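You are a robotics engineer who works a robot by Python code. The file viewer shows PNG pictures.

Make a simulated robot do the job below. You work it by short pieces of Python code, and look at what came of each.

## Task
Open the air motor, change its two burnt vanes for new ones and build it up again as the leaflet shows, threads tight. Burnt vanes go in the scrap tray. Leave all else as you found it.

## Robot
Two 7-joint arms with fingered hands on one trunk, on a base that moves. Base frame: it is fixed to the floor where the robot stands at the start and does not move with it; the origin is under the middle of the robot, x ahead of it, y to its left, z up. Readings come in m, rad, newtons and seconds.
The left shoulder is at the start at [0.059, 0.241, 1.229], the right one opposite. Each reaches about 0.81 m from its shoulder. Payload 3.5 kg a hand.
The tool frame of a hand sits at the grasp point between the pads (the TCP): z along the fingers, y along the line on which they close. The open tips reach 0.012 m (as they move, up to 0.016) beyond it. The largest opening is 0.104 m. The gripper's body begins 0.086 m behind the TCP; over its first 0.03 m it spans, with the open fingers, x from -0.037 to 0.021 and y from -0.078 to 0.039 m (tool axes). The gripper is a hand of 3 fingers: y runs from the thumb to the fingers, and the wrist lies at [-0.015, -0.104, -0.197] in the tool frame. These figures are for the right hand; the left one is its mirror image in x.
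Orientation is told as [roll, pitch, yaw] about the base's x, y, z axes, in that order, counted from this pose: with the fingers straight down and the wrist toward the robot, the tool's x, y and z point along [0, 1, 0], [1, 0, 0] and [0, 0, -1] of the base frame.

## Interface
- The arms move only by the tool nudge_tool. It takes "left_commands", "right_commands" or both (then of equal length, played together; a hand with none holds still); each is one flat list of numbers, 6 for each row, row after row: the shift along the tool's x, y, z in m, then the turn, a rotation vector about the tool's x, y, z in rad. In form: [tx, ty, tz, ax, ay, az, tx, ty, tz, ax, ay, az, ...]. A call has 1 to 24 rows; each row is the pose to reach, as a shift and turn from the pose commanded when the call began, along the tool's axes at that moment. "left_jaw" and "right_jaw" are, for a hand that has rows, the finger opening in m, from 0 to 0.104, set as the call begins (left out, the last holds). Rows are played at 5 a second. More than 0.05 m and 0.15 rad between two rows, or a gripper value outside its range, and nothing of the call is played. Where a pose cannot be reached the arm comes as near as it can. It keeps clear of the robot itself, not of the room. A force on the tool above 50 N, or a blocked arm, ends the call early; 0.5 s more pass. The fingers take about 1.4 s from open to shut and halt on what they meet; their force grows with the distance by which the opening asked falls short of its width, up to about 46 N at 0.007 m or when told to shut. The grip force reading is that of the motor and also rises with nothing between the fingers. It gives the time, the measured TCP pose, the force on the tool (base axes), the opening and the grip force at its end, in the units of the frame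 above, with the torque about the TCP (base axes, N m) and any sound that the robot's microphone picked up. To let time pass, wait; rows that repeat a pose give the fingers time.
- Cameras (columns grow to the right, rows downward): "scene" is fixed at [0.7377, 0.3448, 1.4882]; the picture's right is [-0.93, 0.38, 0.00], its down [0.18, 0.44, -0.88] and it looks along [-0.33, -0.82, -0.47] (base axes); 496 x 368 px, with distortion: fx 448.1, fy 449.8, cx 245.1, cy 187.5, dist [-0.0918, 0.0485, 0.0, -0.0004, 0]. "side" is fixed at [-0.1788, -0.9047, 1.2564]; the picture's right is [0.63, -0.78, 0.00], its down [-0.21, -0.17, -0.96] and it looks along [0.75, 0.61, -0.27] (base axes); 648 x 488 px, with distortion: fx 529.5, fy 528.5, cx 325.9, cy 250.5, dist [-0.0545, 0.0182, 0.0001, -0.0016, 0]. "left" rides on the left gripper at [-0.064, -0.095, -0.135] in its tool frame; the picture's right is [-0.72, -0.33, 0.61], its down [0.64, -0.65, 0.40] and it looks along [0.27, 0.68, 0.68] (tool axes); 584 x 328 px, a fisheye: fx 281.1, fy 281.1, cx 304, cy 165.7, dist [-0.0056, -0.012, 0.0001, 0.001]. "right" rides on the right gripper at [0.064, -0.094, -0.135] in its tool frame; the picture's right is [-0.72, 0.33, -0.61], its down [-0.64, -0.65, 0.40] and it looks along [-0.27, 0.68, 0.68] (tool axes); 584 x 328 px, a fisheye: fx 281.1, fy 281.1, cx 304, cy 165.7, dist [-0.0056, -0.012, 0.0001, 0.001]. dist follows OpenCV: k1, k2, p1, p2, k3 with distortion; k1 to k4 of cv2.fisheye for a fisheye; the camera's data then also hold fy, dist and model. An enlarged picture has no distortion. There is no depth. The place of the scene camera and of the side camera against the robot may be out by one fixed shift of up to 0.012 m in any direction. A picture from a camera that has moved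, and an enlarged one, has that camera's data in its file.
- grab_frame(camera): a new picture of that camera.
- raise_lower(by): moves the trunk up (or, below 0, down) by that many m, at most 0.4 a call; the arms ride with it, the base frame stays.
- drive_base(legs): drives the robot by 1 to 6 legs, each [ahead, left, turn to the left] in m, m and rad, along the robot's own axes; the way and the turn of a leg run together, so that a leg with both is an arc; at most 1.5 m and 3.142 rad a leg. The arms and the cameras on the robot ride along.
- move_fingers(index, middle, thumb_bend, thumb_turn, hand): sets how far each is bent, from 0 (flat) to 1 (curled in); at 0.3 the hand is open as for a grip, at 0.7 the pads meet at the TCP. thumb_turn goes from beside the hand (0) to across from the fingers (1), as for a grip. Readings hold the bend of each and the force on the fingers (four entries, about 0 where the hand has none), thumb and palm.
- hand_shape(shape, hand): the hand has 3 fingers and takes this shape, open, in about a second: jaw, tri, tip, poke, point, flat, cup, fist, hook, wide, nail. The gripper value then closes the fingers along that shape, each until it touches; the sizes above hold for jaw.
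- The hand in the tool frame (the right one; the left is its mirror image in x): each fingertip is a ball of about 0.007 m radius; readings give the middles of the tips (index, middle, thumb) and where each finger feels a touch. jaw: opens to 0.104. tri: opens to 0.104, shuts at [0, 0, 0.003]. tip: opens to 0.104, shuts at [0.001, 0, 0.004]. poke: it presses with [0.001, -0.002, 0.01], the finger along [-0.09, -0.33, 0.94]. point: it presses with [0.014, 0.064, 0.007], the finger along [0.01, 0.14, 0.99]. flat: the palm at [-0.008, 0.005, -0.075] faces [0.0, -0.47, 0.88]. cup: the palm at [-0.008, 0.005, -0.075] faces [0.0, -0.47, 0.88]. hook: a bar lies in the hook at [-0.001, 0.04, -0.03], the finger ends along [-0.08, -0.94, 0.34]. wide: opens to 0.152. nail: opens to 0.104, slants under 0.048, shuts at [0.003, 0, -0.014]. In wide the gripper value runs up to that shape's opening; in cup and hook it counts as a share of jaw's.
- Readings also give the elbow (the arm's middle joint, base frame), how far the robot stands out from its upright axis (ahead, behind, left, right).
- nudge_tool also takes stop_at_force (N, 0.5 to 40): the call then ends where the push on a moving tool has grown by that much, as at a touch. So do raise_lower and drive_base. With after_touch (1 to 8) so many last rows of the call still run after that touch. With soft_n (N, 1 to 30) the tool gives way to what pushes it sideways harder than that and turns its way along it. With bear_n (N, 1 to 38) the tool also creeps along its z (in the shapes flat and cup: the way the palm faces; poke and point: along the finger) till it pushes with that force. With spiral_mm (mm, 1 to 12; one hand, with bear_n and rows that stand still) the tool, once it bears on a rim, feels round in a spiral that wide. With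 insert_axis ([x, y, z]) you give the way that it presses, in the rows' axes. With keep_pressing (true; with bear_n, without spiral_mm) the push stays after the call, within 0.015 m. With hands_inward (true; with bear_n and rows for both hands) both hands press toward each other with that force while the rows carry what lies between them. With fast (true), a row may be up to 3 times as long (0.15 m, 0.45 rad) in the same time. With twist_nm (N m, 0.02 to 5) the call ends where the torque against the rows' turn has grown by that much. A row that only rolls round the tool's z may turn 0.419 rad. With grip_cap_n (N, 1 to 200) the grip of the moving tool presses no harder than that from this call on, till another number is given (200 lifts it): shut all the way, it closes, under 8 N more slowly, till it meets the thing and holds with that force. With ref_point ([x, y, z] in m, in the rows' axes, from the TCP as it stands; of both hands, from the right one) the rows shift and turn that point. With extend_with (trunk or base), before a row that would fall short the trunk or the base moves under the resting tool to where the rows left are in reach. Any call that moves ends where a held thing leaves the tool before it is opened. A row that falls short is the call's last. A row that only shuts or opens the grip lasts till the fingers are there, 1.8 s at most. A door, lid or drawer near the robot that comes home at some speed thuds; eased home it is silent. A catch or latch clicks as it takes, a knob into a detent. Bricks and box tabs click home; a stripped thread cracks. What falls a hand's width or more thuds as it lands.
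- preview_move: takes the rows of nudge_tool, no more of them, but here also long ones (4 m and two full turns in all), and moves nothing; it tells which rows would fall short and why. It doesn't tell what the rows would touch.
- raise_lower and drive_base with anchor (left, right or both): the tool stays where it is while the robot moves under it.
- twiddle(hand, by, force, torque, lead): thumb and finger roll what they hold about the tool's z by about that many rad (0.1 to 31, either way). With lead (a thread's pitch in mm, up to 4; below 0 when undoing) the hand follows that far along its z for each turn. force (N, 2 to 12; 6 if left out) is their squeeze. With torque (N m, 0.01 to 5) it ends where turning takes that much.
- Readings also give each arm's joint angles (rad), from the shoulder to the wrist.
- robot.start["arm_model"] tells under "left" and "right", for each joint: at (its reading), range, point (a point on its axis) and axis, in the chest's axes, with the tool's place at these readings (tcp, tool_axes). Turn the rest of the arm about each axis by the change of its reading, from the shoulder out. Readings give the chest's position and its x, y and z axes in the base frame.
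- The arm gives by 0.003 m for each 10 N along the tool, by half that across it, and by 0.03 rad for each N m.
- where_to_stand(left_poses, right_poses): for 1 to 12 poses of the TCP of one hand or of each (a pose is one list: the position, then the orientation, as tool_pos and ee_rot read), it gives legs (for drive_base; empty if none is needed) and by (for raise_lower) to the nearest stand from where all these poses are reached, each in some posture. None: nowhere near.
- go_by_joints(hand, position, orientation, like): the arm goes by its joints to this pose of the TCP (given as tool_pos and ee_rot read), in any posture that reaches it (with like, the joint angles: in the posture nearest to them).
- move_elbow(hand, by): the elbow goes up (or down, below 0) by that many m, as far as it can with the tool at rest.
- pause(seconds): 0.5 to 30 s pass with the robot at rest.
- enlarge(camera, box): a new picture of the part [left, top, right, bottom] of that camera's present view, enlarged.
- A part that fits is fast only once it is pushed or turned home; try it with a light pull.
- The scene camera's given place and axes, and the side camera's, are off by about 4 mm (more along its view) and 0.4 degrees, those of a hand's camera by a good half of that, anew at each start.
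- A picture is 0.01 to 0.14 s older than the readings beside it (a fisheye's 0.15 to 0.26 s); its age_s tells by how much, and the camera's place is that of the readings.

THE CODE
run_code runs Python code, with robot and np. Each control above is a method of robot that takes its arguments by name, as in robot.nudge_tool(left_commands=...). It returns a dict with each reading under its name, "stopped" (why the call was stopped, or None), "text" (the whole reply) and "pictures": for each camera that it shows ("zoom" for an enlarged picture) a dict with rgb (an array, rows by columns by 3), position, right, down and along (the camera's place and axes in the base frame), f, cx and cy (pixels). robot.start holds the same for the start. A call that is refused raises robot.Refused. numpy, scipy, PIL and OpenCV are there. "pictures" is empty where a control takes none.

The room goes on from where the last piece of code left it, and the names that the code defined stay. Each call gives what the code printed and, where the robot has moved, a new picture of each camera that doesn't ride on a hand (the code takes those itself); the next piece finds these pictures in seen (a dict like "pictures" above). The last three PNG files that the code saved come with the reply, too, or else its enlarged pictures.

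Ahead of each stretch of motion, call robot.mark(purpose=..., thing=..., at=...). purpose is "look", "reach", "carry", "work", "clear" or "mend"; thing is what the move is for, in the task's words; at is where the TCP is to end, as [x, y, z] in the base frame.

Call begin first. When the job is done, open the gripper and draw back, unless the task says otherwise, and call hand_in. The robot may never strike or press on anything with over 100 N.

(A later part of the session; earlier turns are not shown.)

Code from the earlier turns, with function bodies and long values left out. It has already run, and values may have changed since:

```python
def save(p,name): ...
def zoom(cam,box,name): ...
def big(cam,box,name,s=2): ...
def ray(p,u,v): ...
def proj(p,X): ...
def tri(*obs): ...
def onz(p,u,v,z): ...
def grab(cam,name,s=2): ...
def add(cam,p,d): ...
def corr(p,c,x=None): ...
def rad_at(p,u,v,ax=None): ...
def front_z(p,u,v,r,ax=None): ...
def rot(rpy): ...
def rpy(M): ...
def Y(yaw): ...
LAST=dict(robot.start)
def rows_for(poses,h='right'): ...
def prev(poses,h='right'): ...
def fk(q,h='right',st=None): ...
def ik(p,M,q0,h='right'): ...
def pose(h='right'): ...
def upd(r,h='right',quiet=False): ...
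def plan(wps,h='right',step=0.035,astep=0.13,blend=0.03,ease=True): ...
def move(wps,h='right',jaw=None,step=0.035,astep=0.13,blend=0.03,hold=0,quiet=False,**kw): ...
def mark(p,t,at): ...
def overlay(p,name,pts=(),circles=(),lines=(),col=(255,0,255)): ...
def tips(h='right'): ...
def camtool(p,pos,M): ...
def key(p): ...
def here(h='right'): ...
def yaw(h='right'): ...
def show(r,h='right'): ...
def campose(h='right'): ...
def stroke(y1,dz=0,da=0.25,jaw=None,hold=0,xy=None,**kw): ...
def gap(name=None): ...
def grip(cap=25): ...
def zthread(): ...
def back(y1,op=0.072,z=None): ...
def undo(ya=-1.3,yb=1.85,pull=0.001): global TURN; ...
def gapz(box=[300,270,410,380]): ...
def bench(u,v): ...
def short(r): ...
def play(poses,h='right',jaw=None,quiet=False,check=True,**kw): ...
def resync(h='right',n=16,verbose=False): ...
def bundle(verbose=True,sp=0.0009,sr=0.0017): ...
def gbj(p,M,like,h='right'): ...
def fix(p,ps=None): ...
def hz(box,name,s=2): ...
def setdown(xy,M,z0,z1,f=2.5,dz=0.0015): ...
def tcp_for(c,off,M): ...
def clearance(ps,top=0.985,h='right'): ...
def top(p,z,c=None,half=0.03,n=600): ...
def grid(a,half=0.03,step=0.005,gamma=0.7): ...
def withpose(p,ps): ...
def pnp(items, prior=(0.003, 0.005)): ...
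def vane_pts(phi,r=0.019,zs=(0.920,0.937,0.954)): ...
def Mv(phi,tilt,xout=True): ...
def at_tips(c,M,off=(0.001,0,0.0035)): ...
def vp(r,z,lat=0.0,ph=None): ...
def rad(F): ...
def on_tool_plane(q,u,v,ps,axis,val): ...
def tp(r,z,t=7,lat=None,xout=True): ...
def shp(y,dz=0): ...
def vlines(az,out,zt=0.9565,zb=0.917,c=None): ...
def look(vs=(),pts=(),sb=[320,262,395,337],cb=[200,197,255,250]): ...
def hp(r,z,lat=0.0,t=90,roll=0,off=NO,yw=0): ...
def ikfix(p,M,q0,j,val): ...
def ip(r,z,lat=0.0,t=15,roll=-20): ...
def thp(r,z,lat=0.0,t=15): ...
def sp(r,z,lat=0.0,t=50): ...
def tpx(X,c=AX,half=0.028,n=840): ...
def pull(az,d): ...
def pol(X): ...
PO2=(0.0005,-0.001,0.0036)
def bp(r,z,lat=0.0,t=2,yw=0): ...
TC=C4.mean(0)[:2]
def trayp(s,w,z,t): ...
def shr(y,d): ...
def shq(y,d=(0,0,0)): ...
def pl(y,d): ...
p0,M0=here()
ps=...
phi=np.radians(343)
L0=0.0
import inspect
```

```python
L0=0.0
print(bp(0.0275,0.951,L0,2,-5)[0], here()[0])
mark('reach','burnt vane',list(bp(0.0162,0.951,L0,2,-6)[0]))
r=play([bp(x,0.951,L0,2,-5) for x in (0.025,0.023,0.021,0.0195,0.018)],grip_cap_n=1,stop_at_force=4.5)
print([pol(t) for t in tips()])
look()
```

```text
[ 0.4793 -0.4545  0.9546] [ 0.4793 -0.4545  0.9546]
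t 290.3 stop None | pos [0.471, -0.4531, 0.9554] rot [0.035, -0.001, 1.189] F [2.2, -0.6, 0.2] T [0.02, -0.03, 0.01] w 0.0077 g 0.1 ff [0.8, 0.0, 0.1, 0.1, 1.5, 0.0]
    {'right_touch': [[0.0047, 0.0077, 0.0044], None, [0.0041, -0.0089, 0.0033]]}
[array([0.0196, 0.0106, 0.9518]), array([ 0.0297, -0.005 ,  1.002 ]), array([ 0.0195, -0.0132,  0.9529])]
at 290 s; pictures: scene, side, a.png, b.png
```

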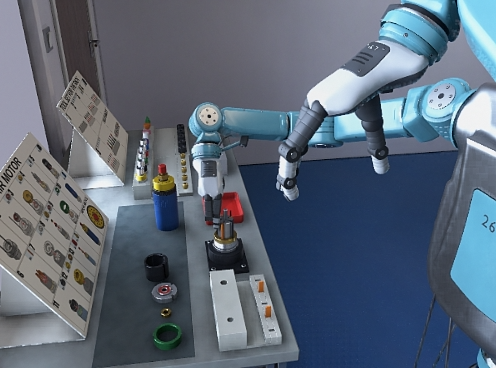

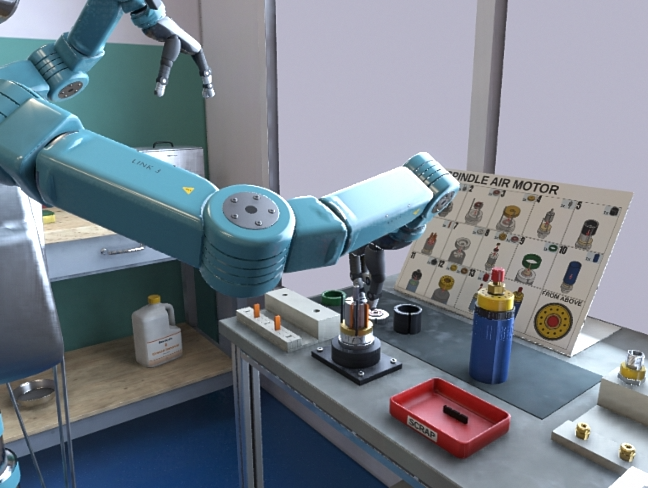

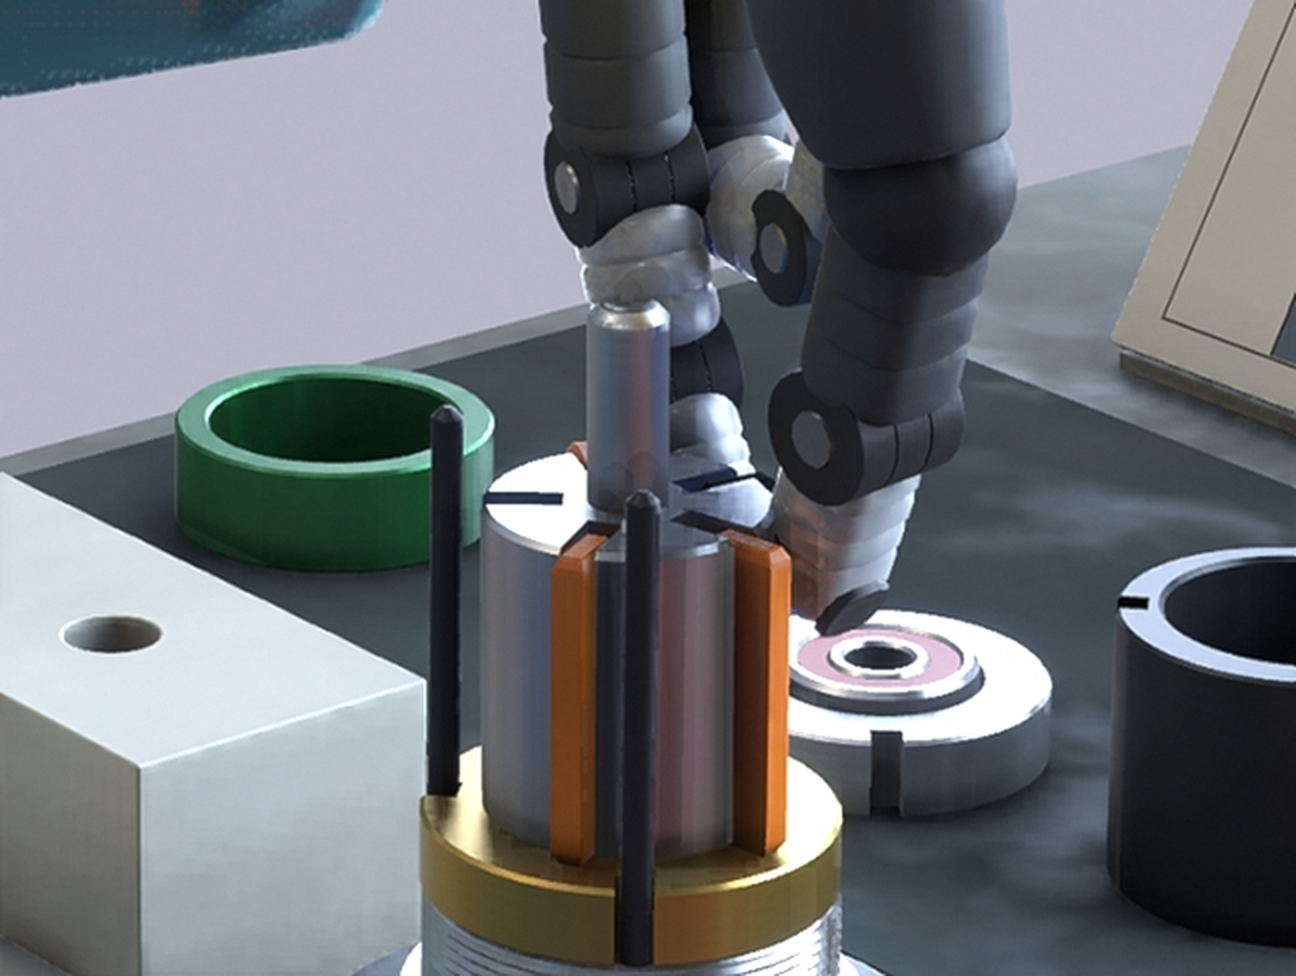

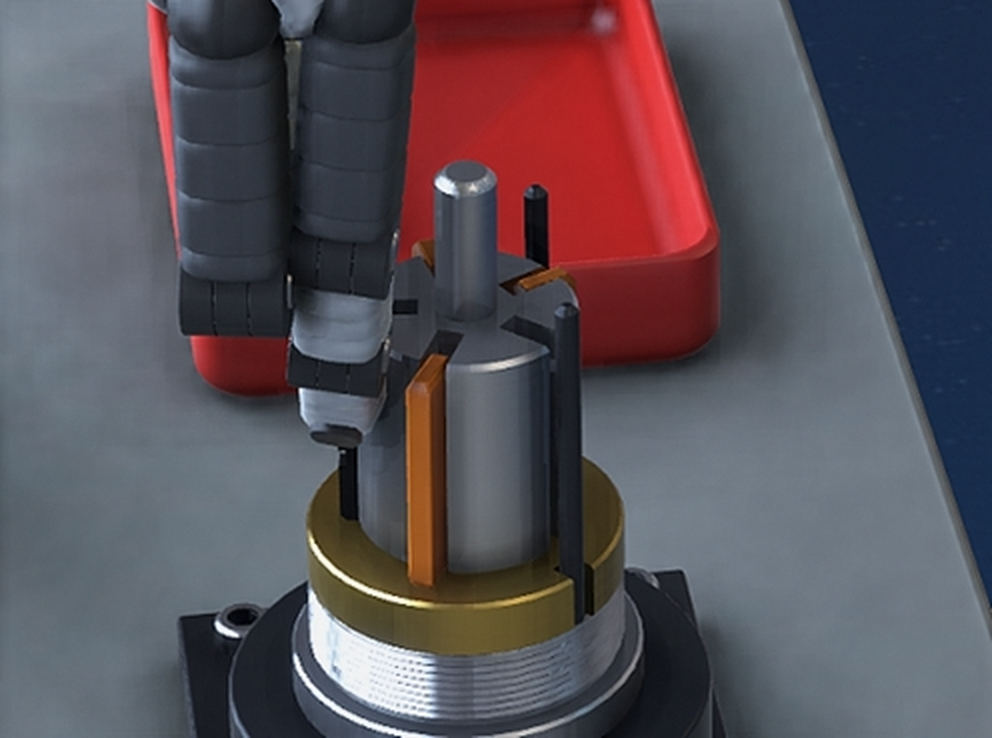

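```python
r=play([bp(x,0.951,L0+0.0004,2,-6) for x in (0.0174,0.0168,0.0162)],grip_cap_n=1,stop_at_force=2.5)
print([pol(t) for t in tips()])
look()
hz([200,100,420,300],'c.png',4)
```

```text
t 291.3 stop None | pos [0.4671, -0.4513, 0.9527] rot [0.038, 0.001, 1.171] F [2.5, -0.3, 0.5] T [-0.02, -0.02, -0.01] w 0.0094 g 0.8 ff [1.3, 0.0, 0.0, 0.0, 1.3, 0.0]
    {'right_touch': [[0.0041, 0.0082, 0.005], None, [0.004, -0.0101, 0.0029]]}
[array([0.0155, 0.0125, 0.9498]), array([ 0.0259, -0.0051,  0.9996]), array([ 0.015 , -0.0126,  0.9502])]
at 291 s; pictures: scene, side, a.png, b.png
```

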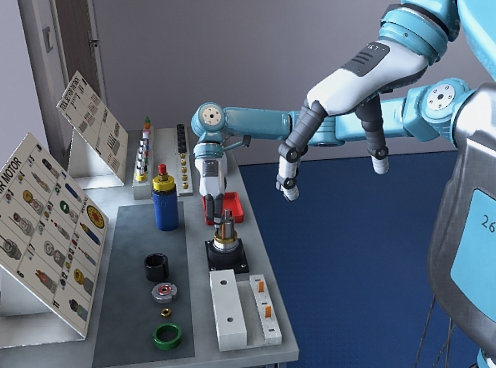

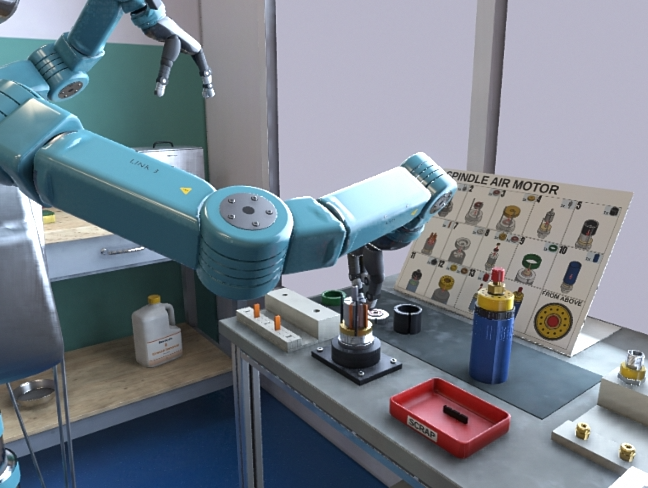

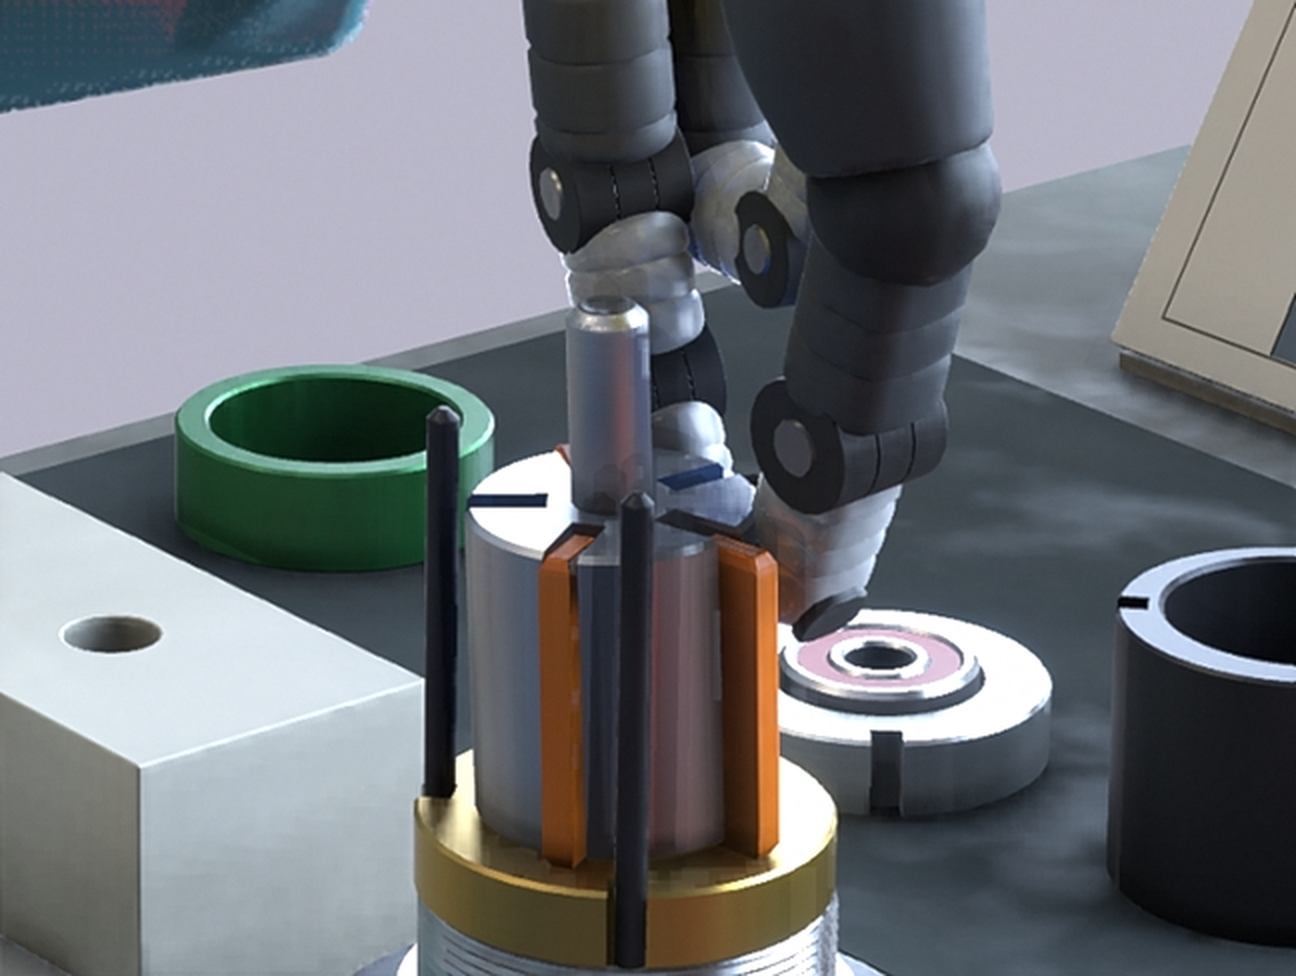

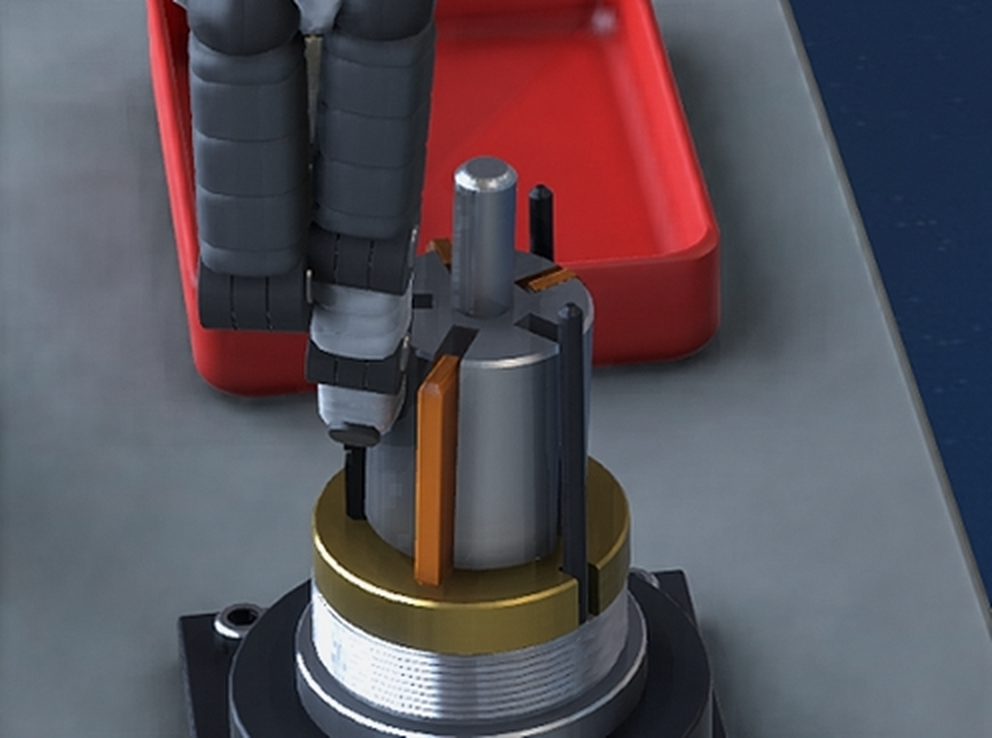

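```python
import os,glob,time
print(sorted([(round(time.time()-os.path.getmtime(f)),f) for f in glob.glob('*')])[:8])
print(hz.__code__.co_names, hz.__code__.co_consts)
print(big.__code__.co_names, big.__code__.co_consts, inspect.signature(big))
z=big('scene',[212,208,240,240],'a.png',2)
z=big('side',[348,285,380,317],'b.png',2)
z=hz([200,100,420,300],'c.png',2)
```

```text
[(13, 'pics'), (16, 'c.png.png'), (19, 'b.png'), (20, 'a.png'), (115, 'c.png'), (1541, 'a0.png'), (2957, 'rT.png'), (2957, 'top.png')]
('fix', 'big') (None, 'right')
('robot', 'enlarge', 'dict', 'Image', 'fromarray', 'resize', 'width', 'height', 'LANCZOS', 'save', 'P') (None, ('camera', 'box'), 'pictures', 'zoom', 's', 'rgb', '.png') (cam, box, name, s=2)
at 291 s; pictures: a.png.png, b.png.png, c.png.png
```

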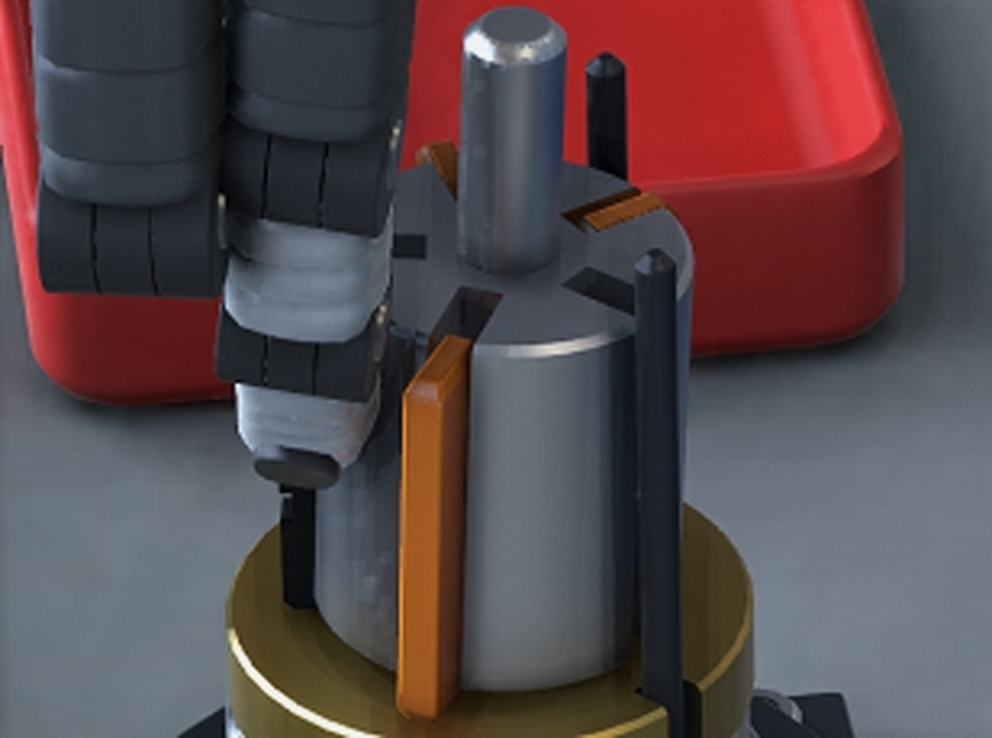

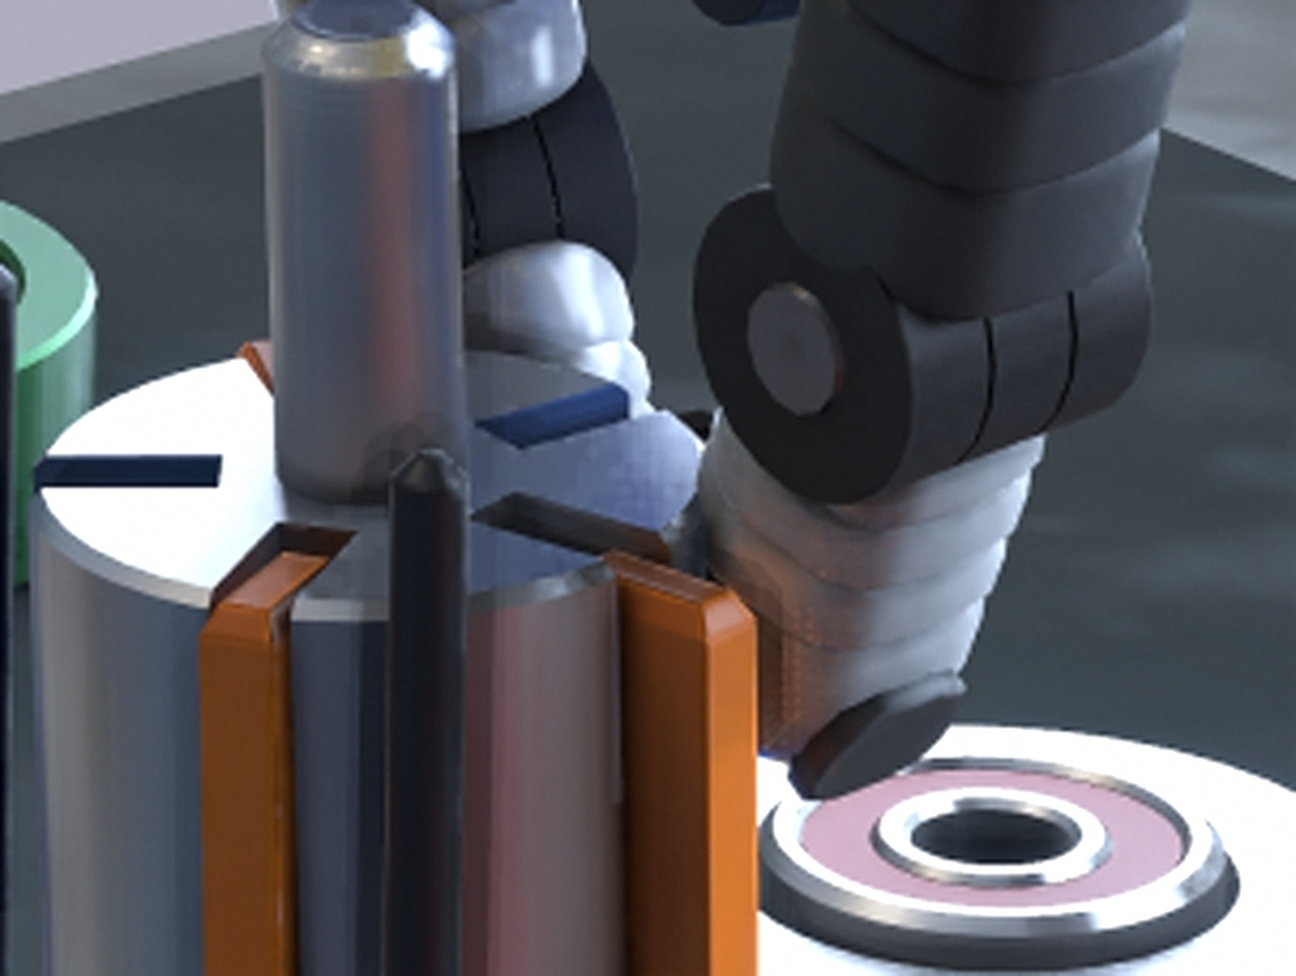

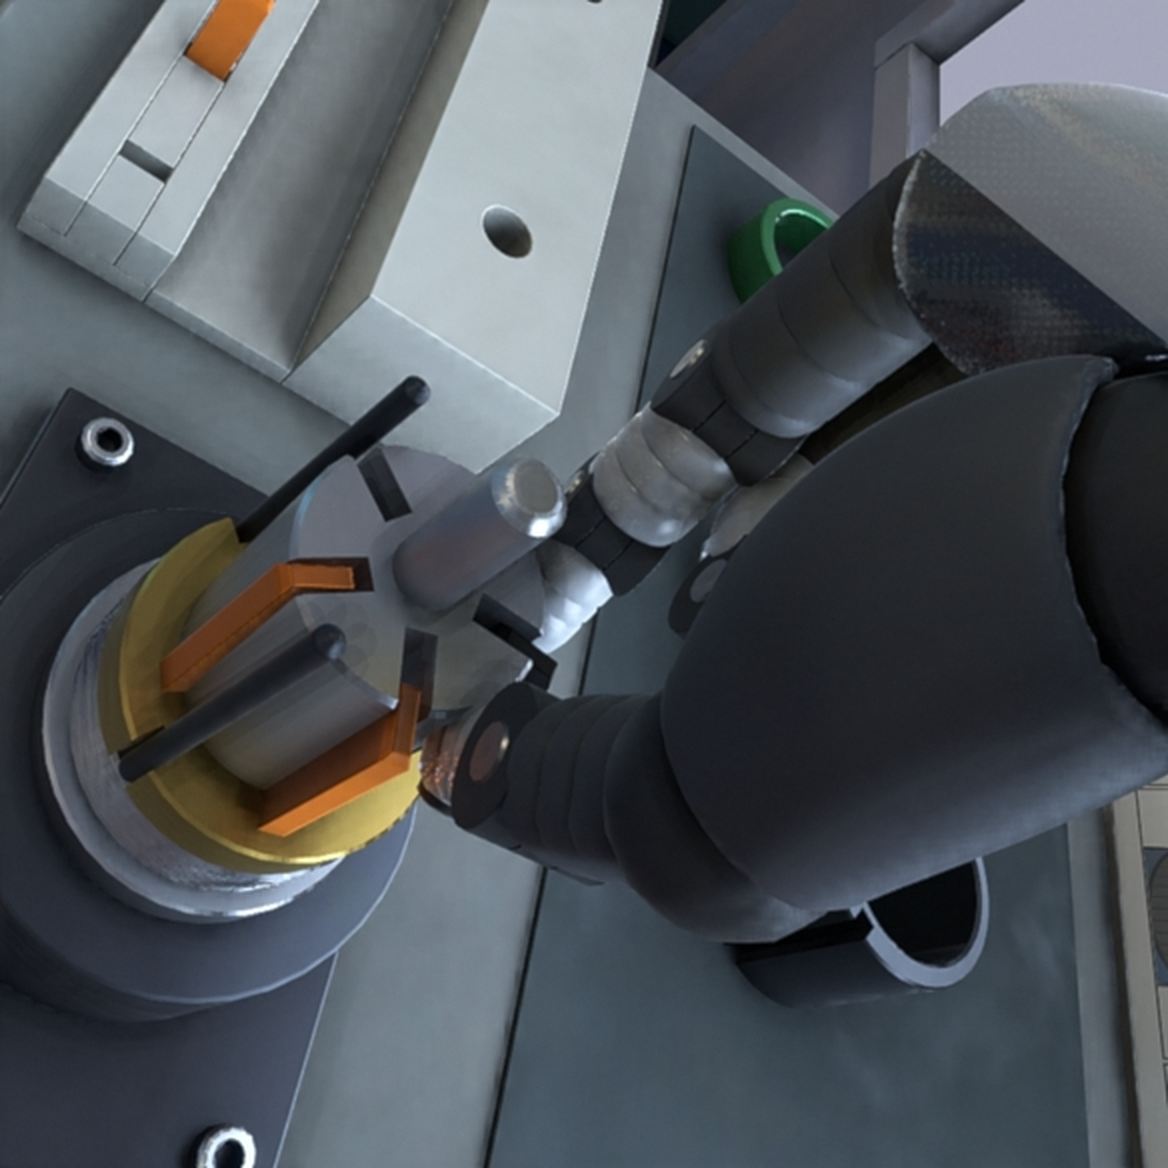

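```python
mark('work','burnt vane',list(bp(0.0245,0.951,L0,2,-6)[0]))
r=play([here()]+[bp(x,0.951,L0+0.0004,2,-6) for x in (0.018,0.0205,0.023,0.0245)],jaw=0,grip_cap_n=5)
print([pol(t) for t in tips()])
look()
z=hz([250,150,350,250],'c',1)
```

```text
t 292.7 stop None | pos [0.4753, -0.4538, 0.9535] rot [0.038, 0.0, 1.172] F [0.3, -0.1, 0.2] T [-0.02, 0.01, 0.01] w 0.0043 g 2.6 ff [0.8, 0.0, 0.0, 0.0, 0.9, 0.0]
    {'right_touch': [[0.0012, 0.0012, 0.0035], None, [0.0014, -0.003, 0.0021]]}
[array([0.024 , 0.0062, 0.9496]), array([ 0.0349, -0.0046,  1.0079]), array([ 0.024 , -0.0076,  0.9508])]
at 293 s; pictures: scene, side, a.png, b.png, c.png
```

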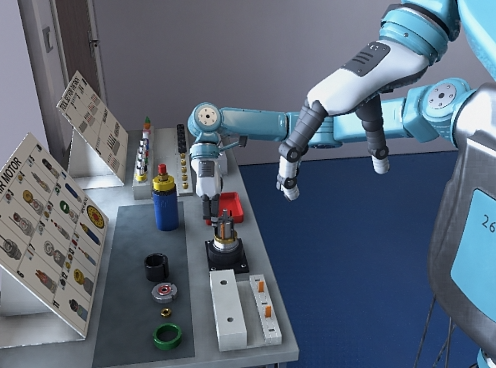

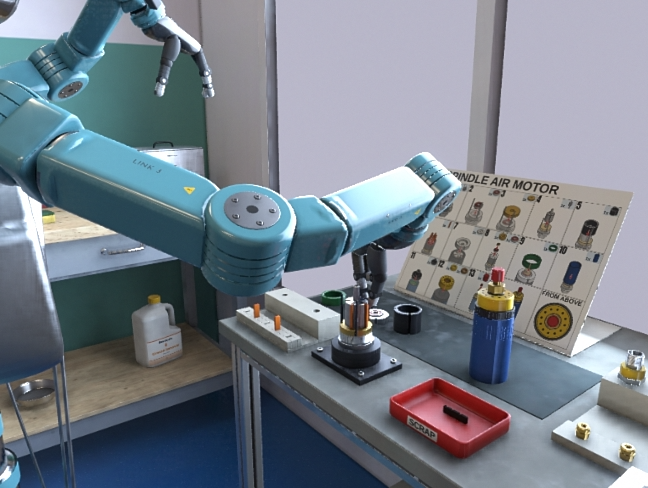

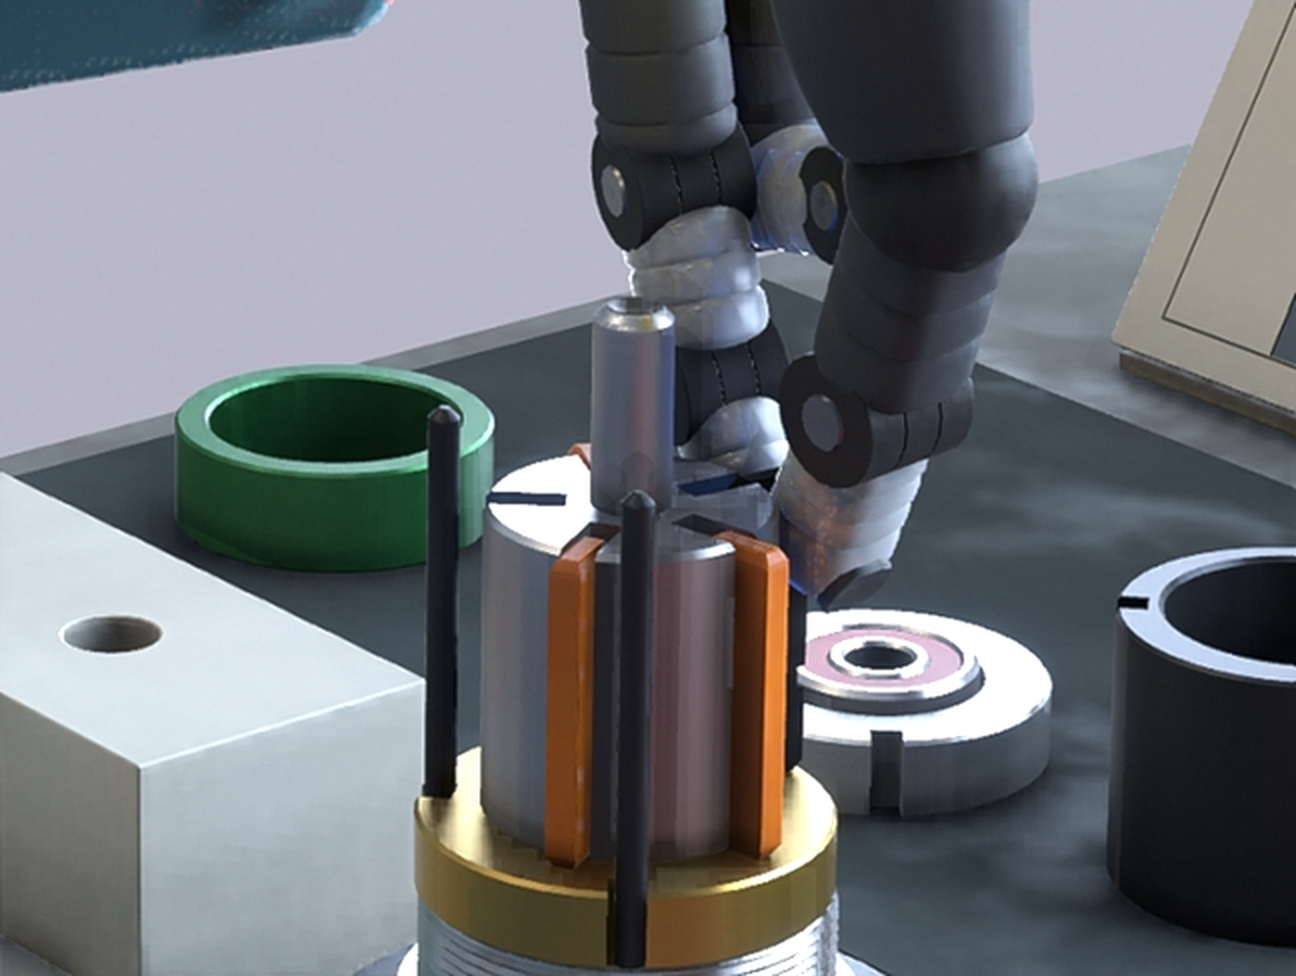

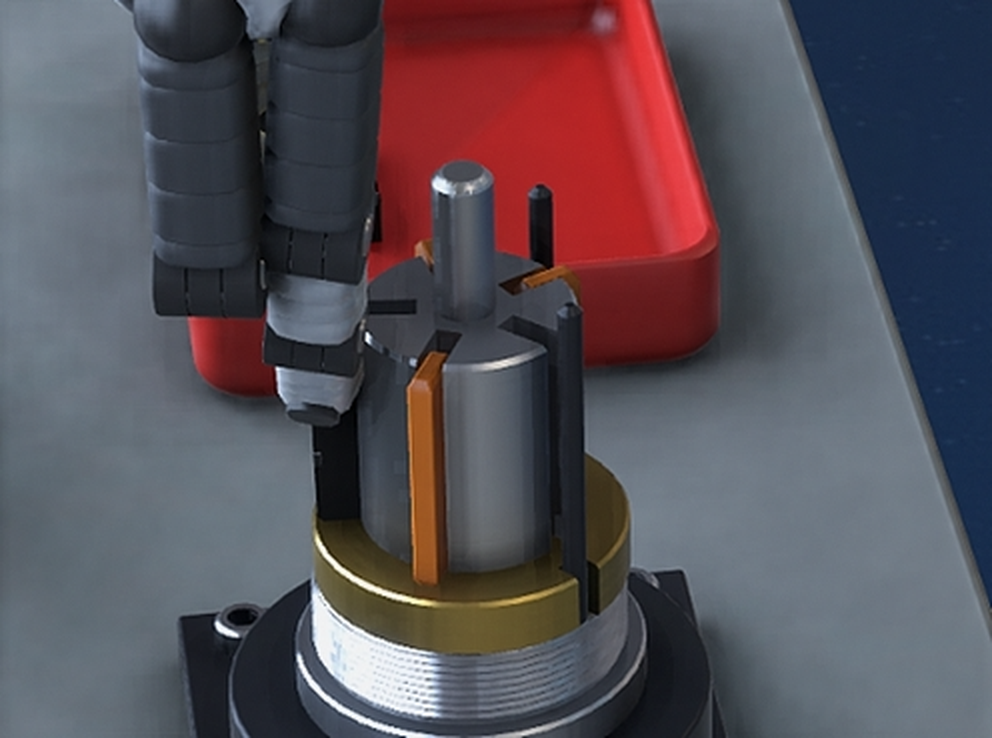

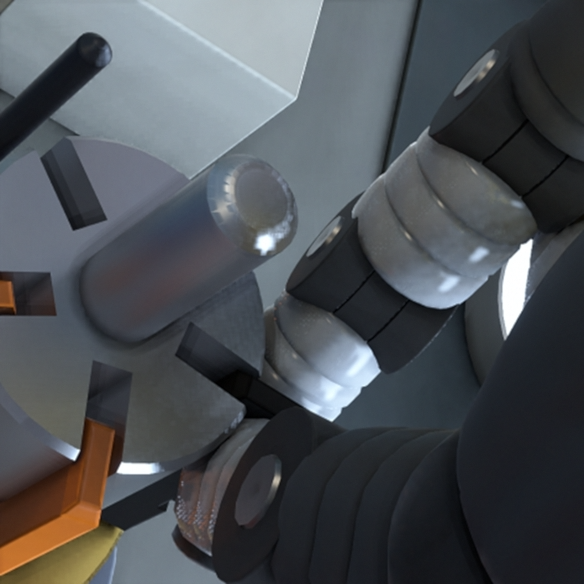

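```python
mark('reach','burnt vane',list(bp(0.0205,0.951,L0,2,-6)[0]))
r=play([here(),here()],jaw=0.0065,grip_cap_n=1)
print([pol(t) for t in tips()])
r=play([bp(x,0.951,L0+0.0007,2,-6) for x in (0.023,0.0215,0.0205)],grip_cap_n=1,stop_at_force=3)
print([pol(t) for t in tips()])
look()
z=hz([250,150,350,250],'c',1)
```

```text
t 293.4 stop None | pos [0.4755, -0.4537, 0.9535] rot [0.037, 0.0, 1.172] F [0.01, -0.43, 0.11] T [0.0, -0.04, -0.02] w 0.0055 g 0.0 ff [0.1, 0.1, 0.1, 0.1, 0.1, 0.1]
[array([0.0246, 0.0082, 0.9502]), array([ 0.035 , -0.0045,  1.0079]), array([ 0.0233, -0.0088,  0.9516])]
t 294.5 stop None | pos [0.4725, -0.4518, 0.9547] rot [0.037, 0.0, 1.172] F [0.9, -0.6, 0.0] T [-0.04, 0.03, 0.04] w 0.0063 g 0.1 ff [0.1, 0.1, 0.1, 0.1, 1.6, 0.0]
    {'right_touch': [None, None, [0.0048, -0.009, 0.0034]]}
[array([0.0205, 0.0117, 0.9505]), array([ 0.0318, -0.0031,  1.0028]), array([ 0.0205, -0.0098,  0.9515])]
at 295 s; pictures: scene, side, a.png, b.png, c.png
```

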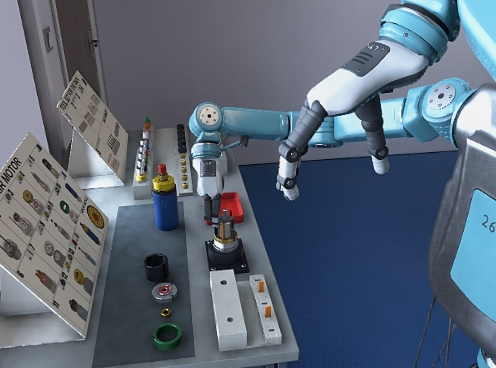

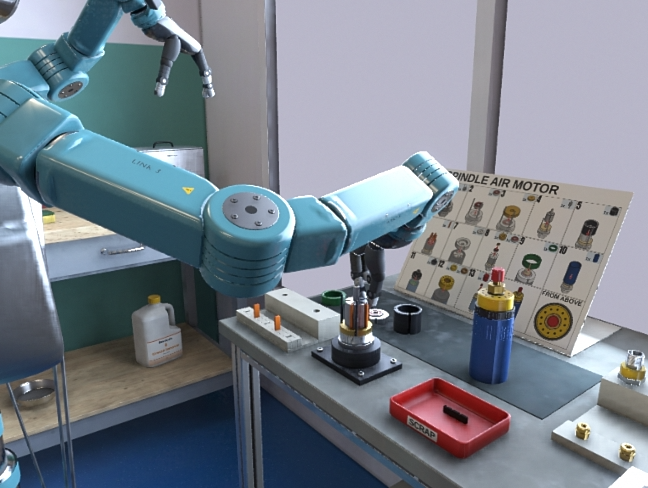

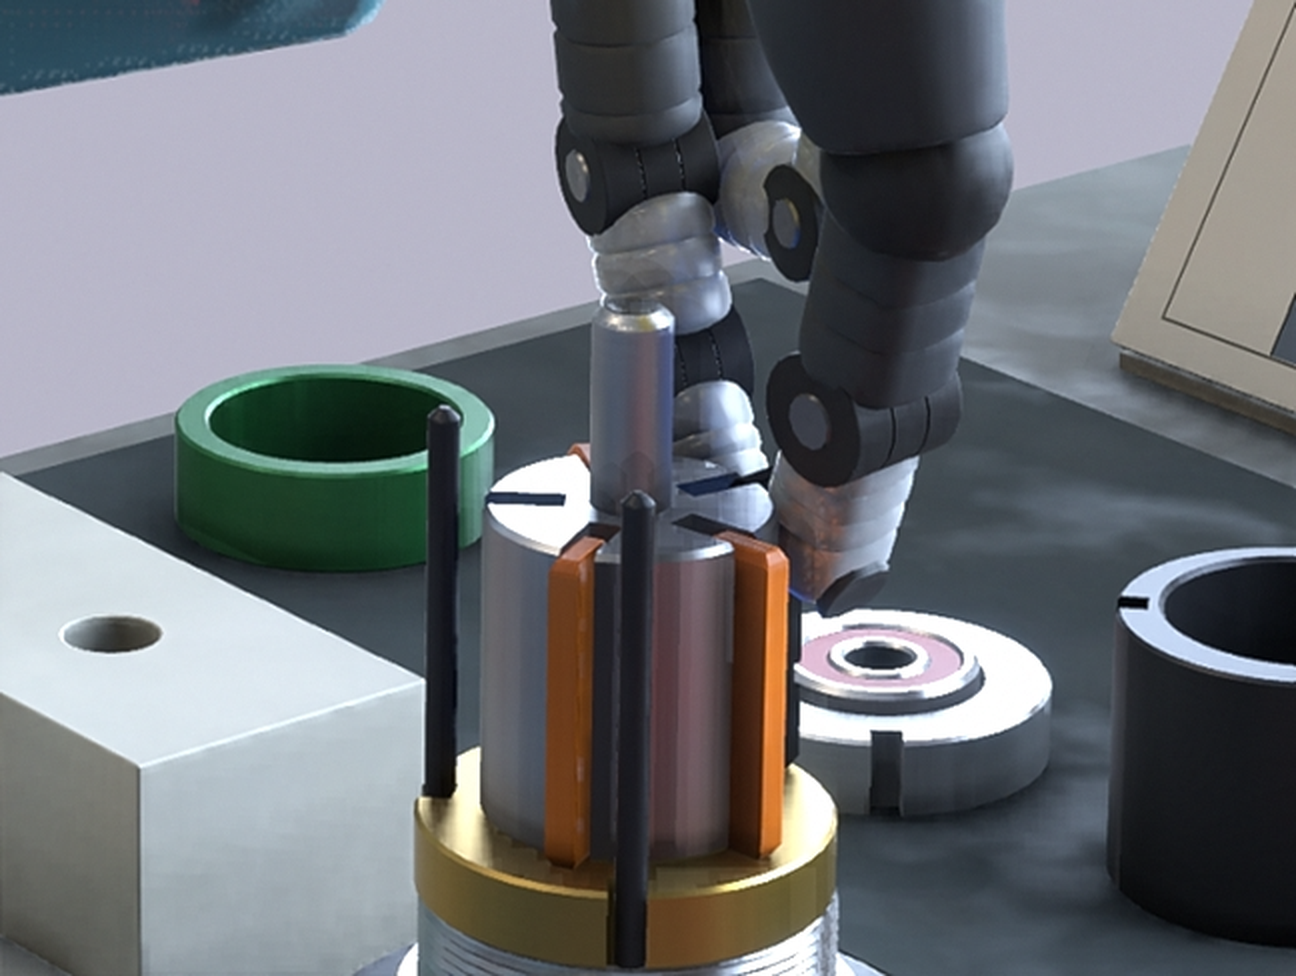

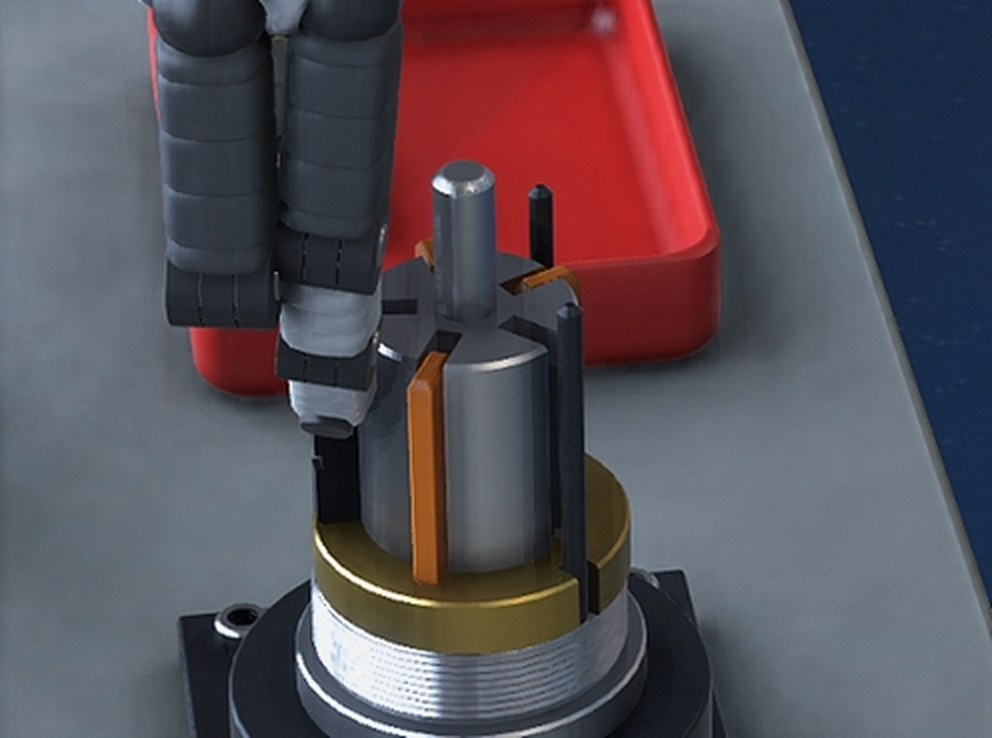

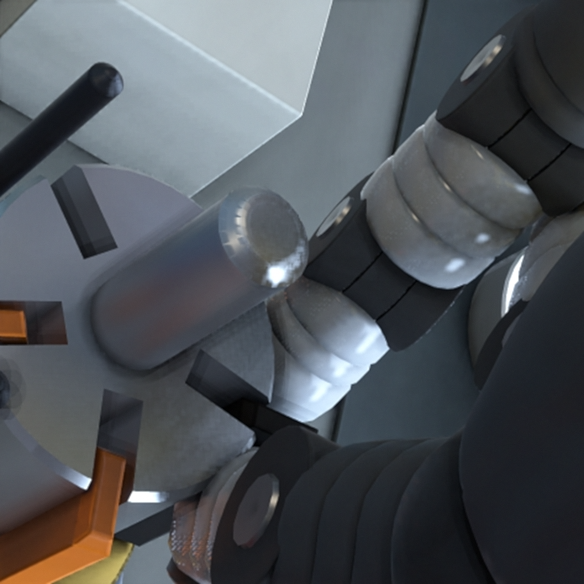

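```python
r=play([bp(0.0208,0.951,L0+0.0,2,-6)]*3,jaw=0,grip_cap_n=5)
print([pol(t) for t in tips()])
look()
z=hz([250,150,350,250],'c',1)
```

```text
t 295.6 stop None | pos [0.4734, -0.4526, 0.9544] rot [0.037, 0.0, 1.172] F [1.6, -0.39, 0.48] T [0.0, 0.01, -0.05] w 0.0 g 2.5 ff [4.1, 0.0, 0.0, 0.0, 3.1, 0.0]
    {'right_touch': [[0.0022, 0.003, 0.0041], None, [0.001, -0.0016, 0.0033]]}
[array([0.0219, 0.008 , 0.9501]), array([ 0.0334, -0.0041,  1.0057]), array([ 0.0228, -0.0067,  0.9512])]
at 296 s; pictures: scene, side, a.png, b.png, c.png
```

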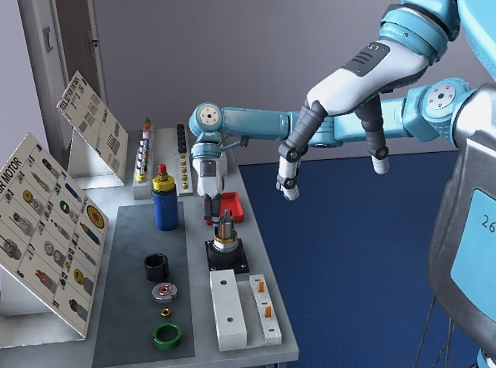

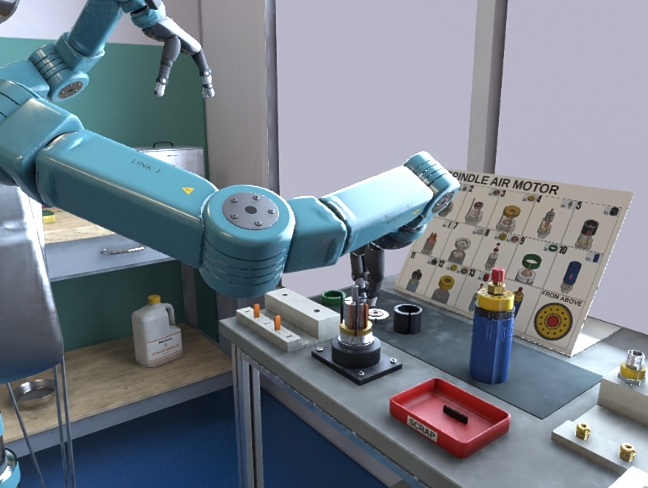

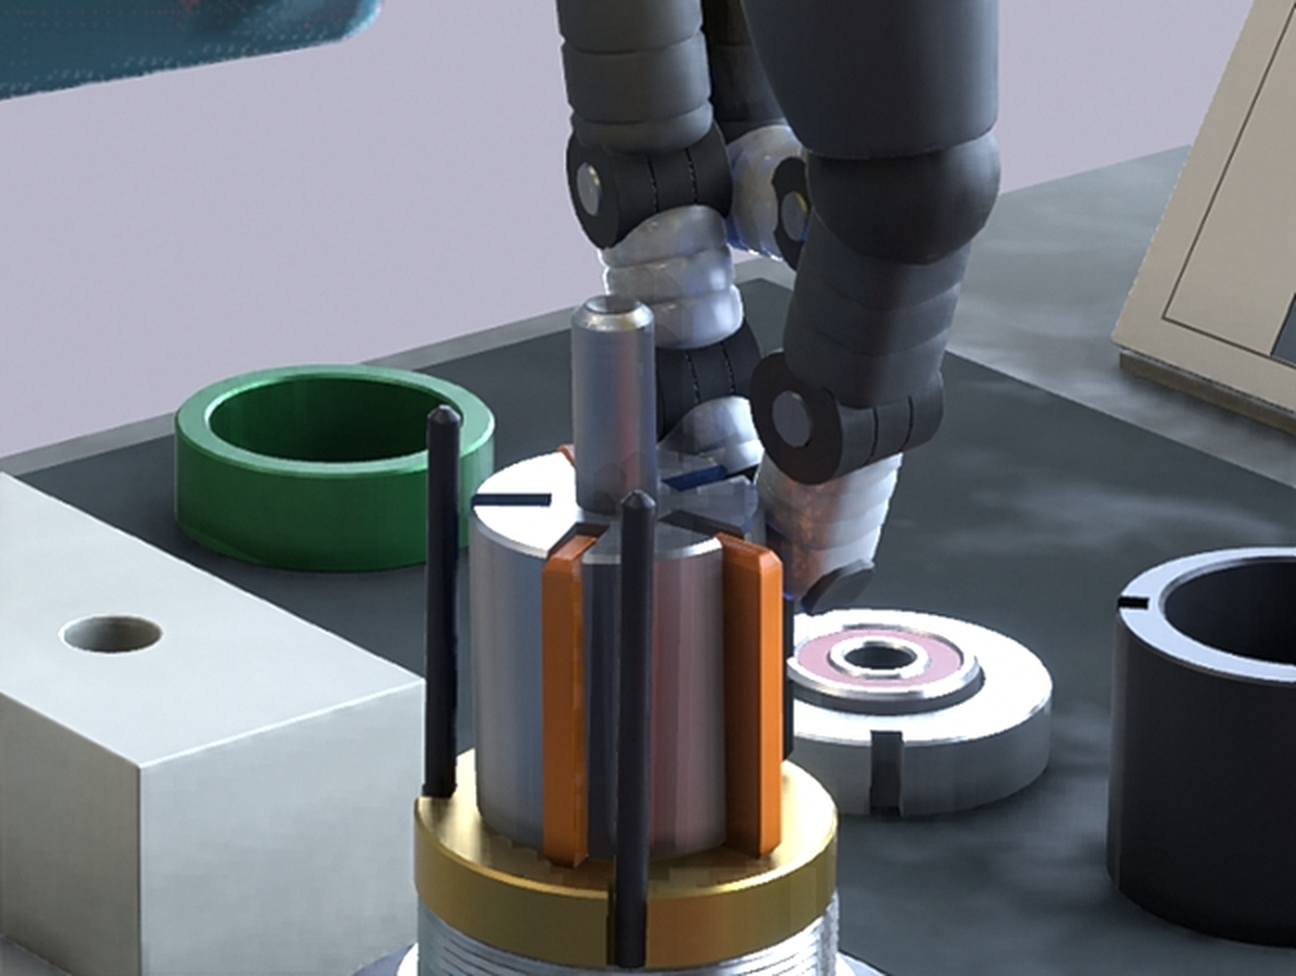

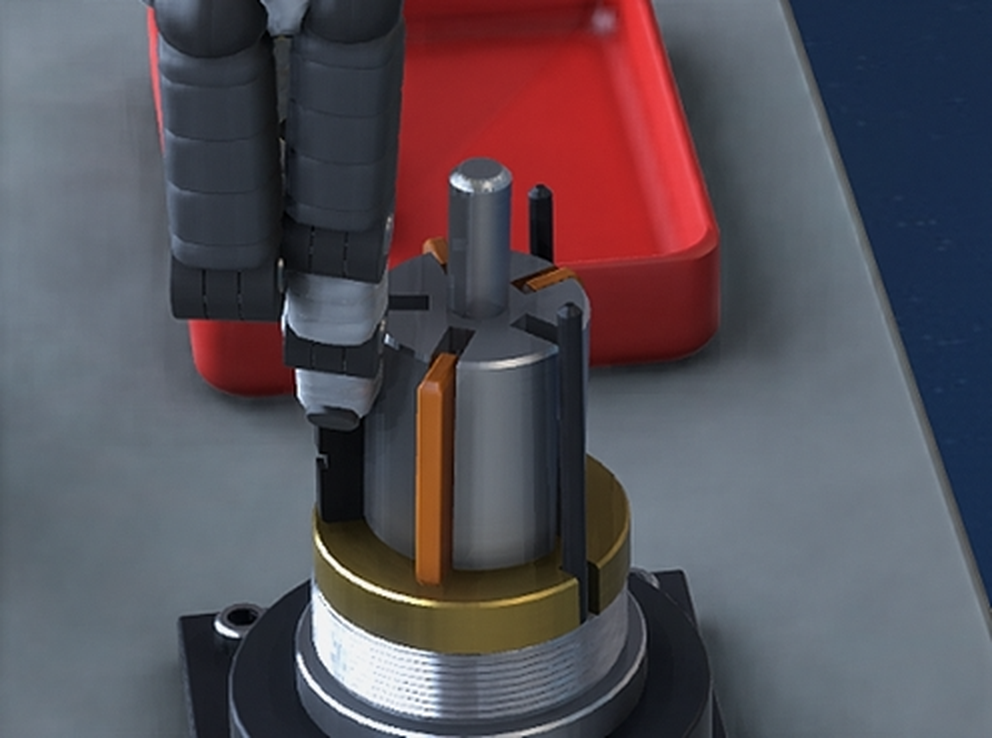

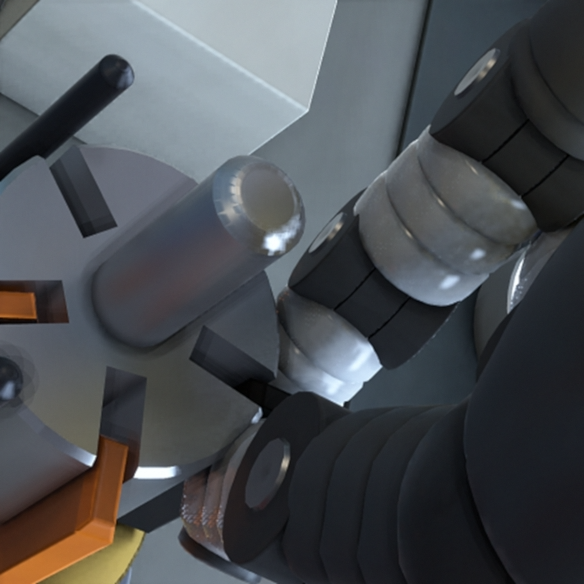

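```python
mark('carry','burnt vane',[float(TC[0]),float(TC[1]),0.887])
r=play([bp(0.0225,0.9512,L0,2,-6),bp(0.026,0.953,L0,2,-6),bp(0.031,0.957,L0,2,-6),bp(0.037,0.962,L0,2,-6)],grip_cap_n=5)
print([pol(t) for t in tips()])
look()
print(trayp(-0.005,-0.012,0.925,28),trayp(-0.005,0.012,0.925,28)[0])
```

```text
t 296.9 stop None | pos [0.4875, -0.457, 0.9655] rot [0.039, -0.001, 1.171] F [0.2, -0.1, -0.8] T [-0.01, 0.01, -0.01] w 0.0006 g 2.6 ff [2.9, 0.0, 0.1, 0.1, 2.9, 0.1]
    {'right_touch': [[-0.0002, 0.0024, 0.0044], None, [0.001, -0.0015, 0.0022]]}
[array([0.0353, 0.0079, 0.9618]), array([ 0.0474, -0.0044,  1.0181]), array([ 0.0376, -0.0068,  0.9623])]
(array([ 0.3818, -0.6432,  0.9284]), array([[ 0.2028,  0.9733, -0.1078],
       [ 0.8593, -0.2297, -0.4569],
       [-0.4695,  0.    , -0.8829]])) [ 0.4052 -0.6487  0.9284]
at 297 s; pictures: scene, side, a.png, b.png
```

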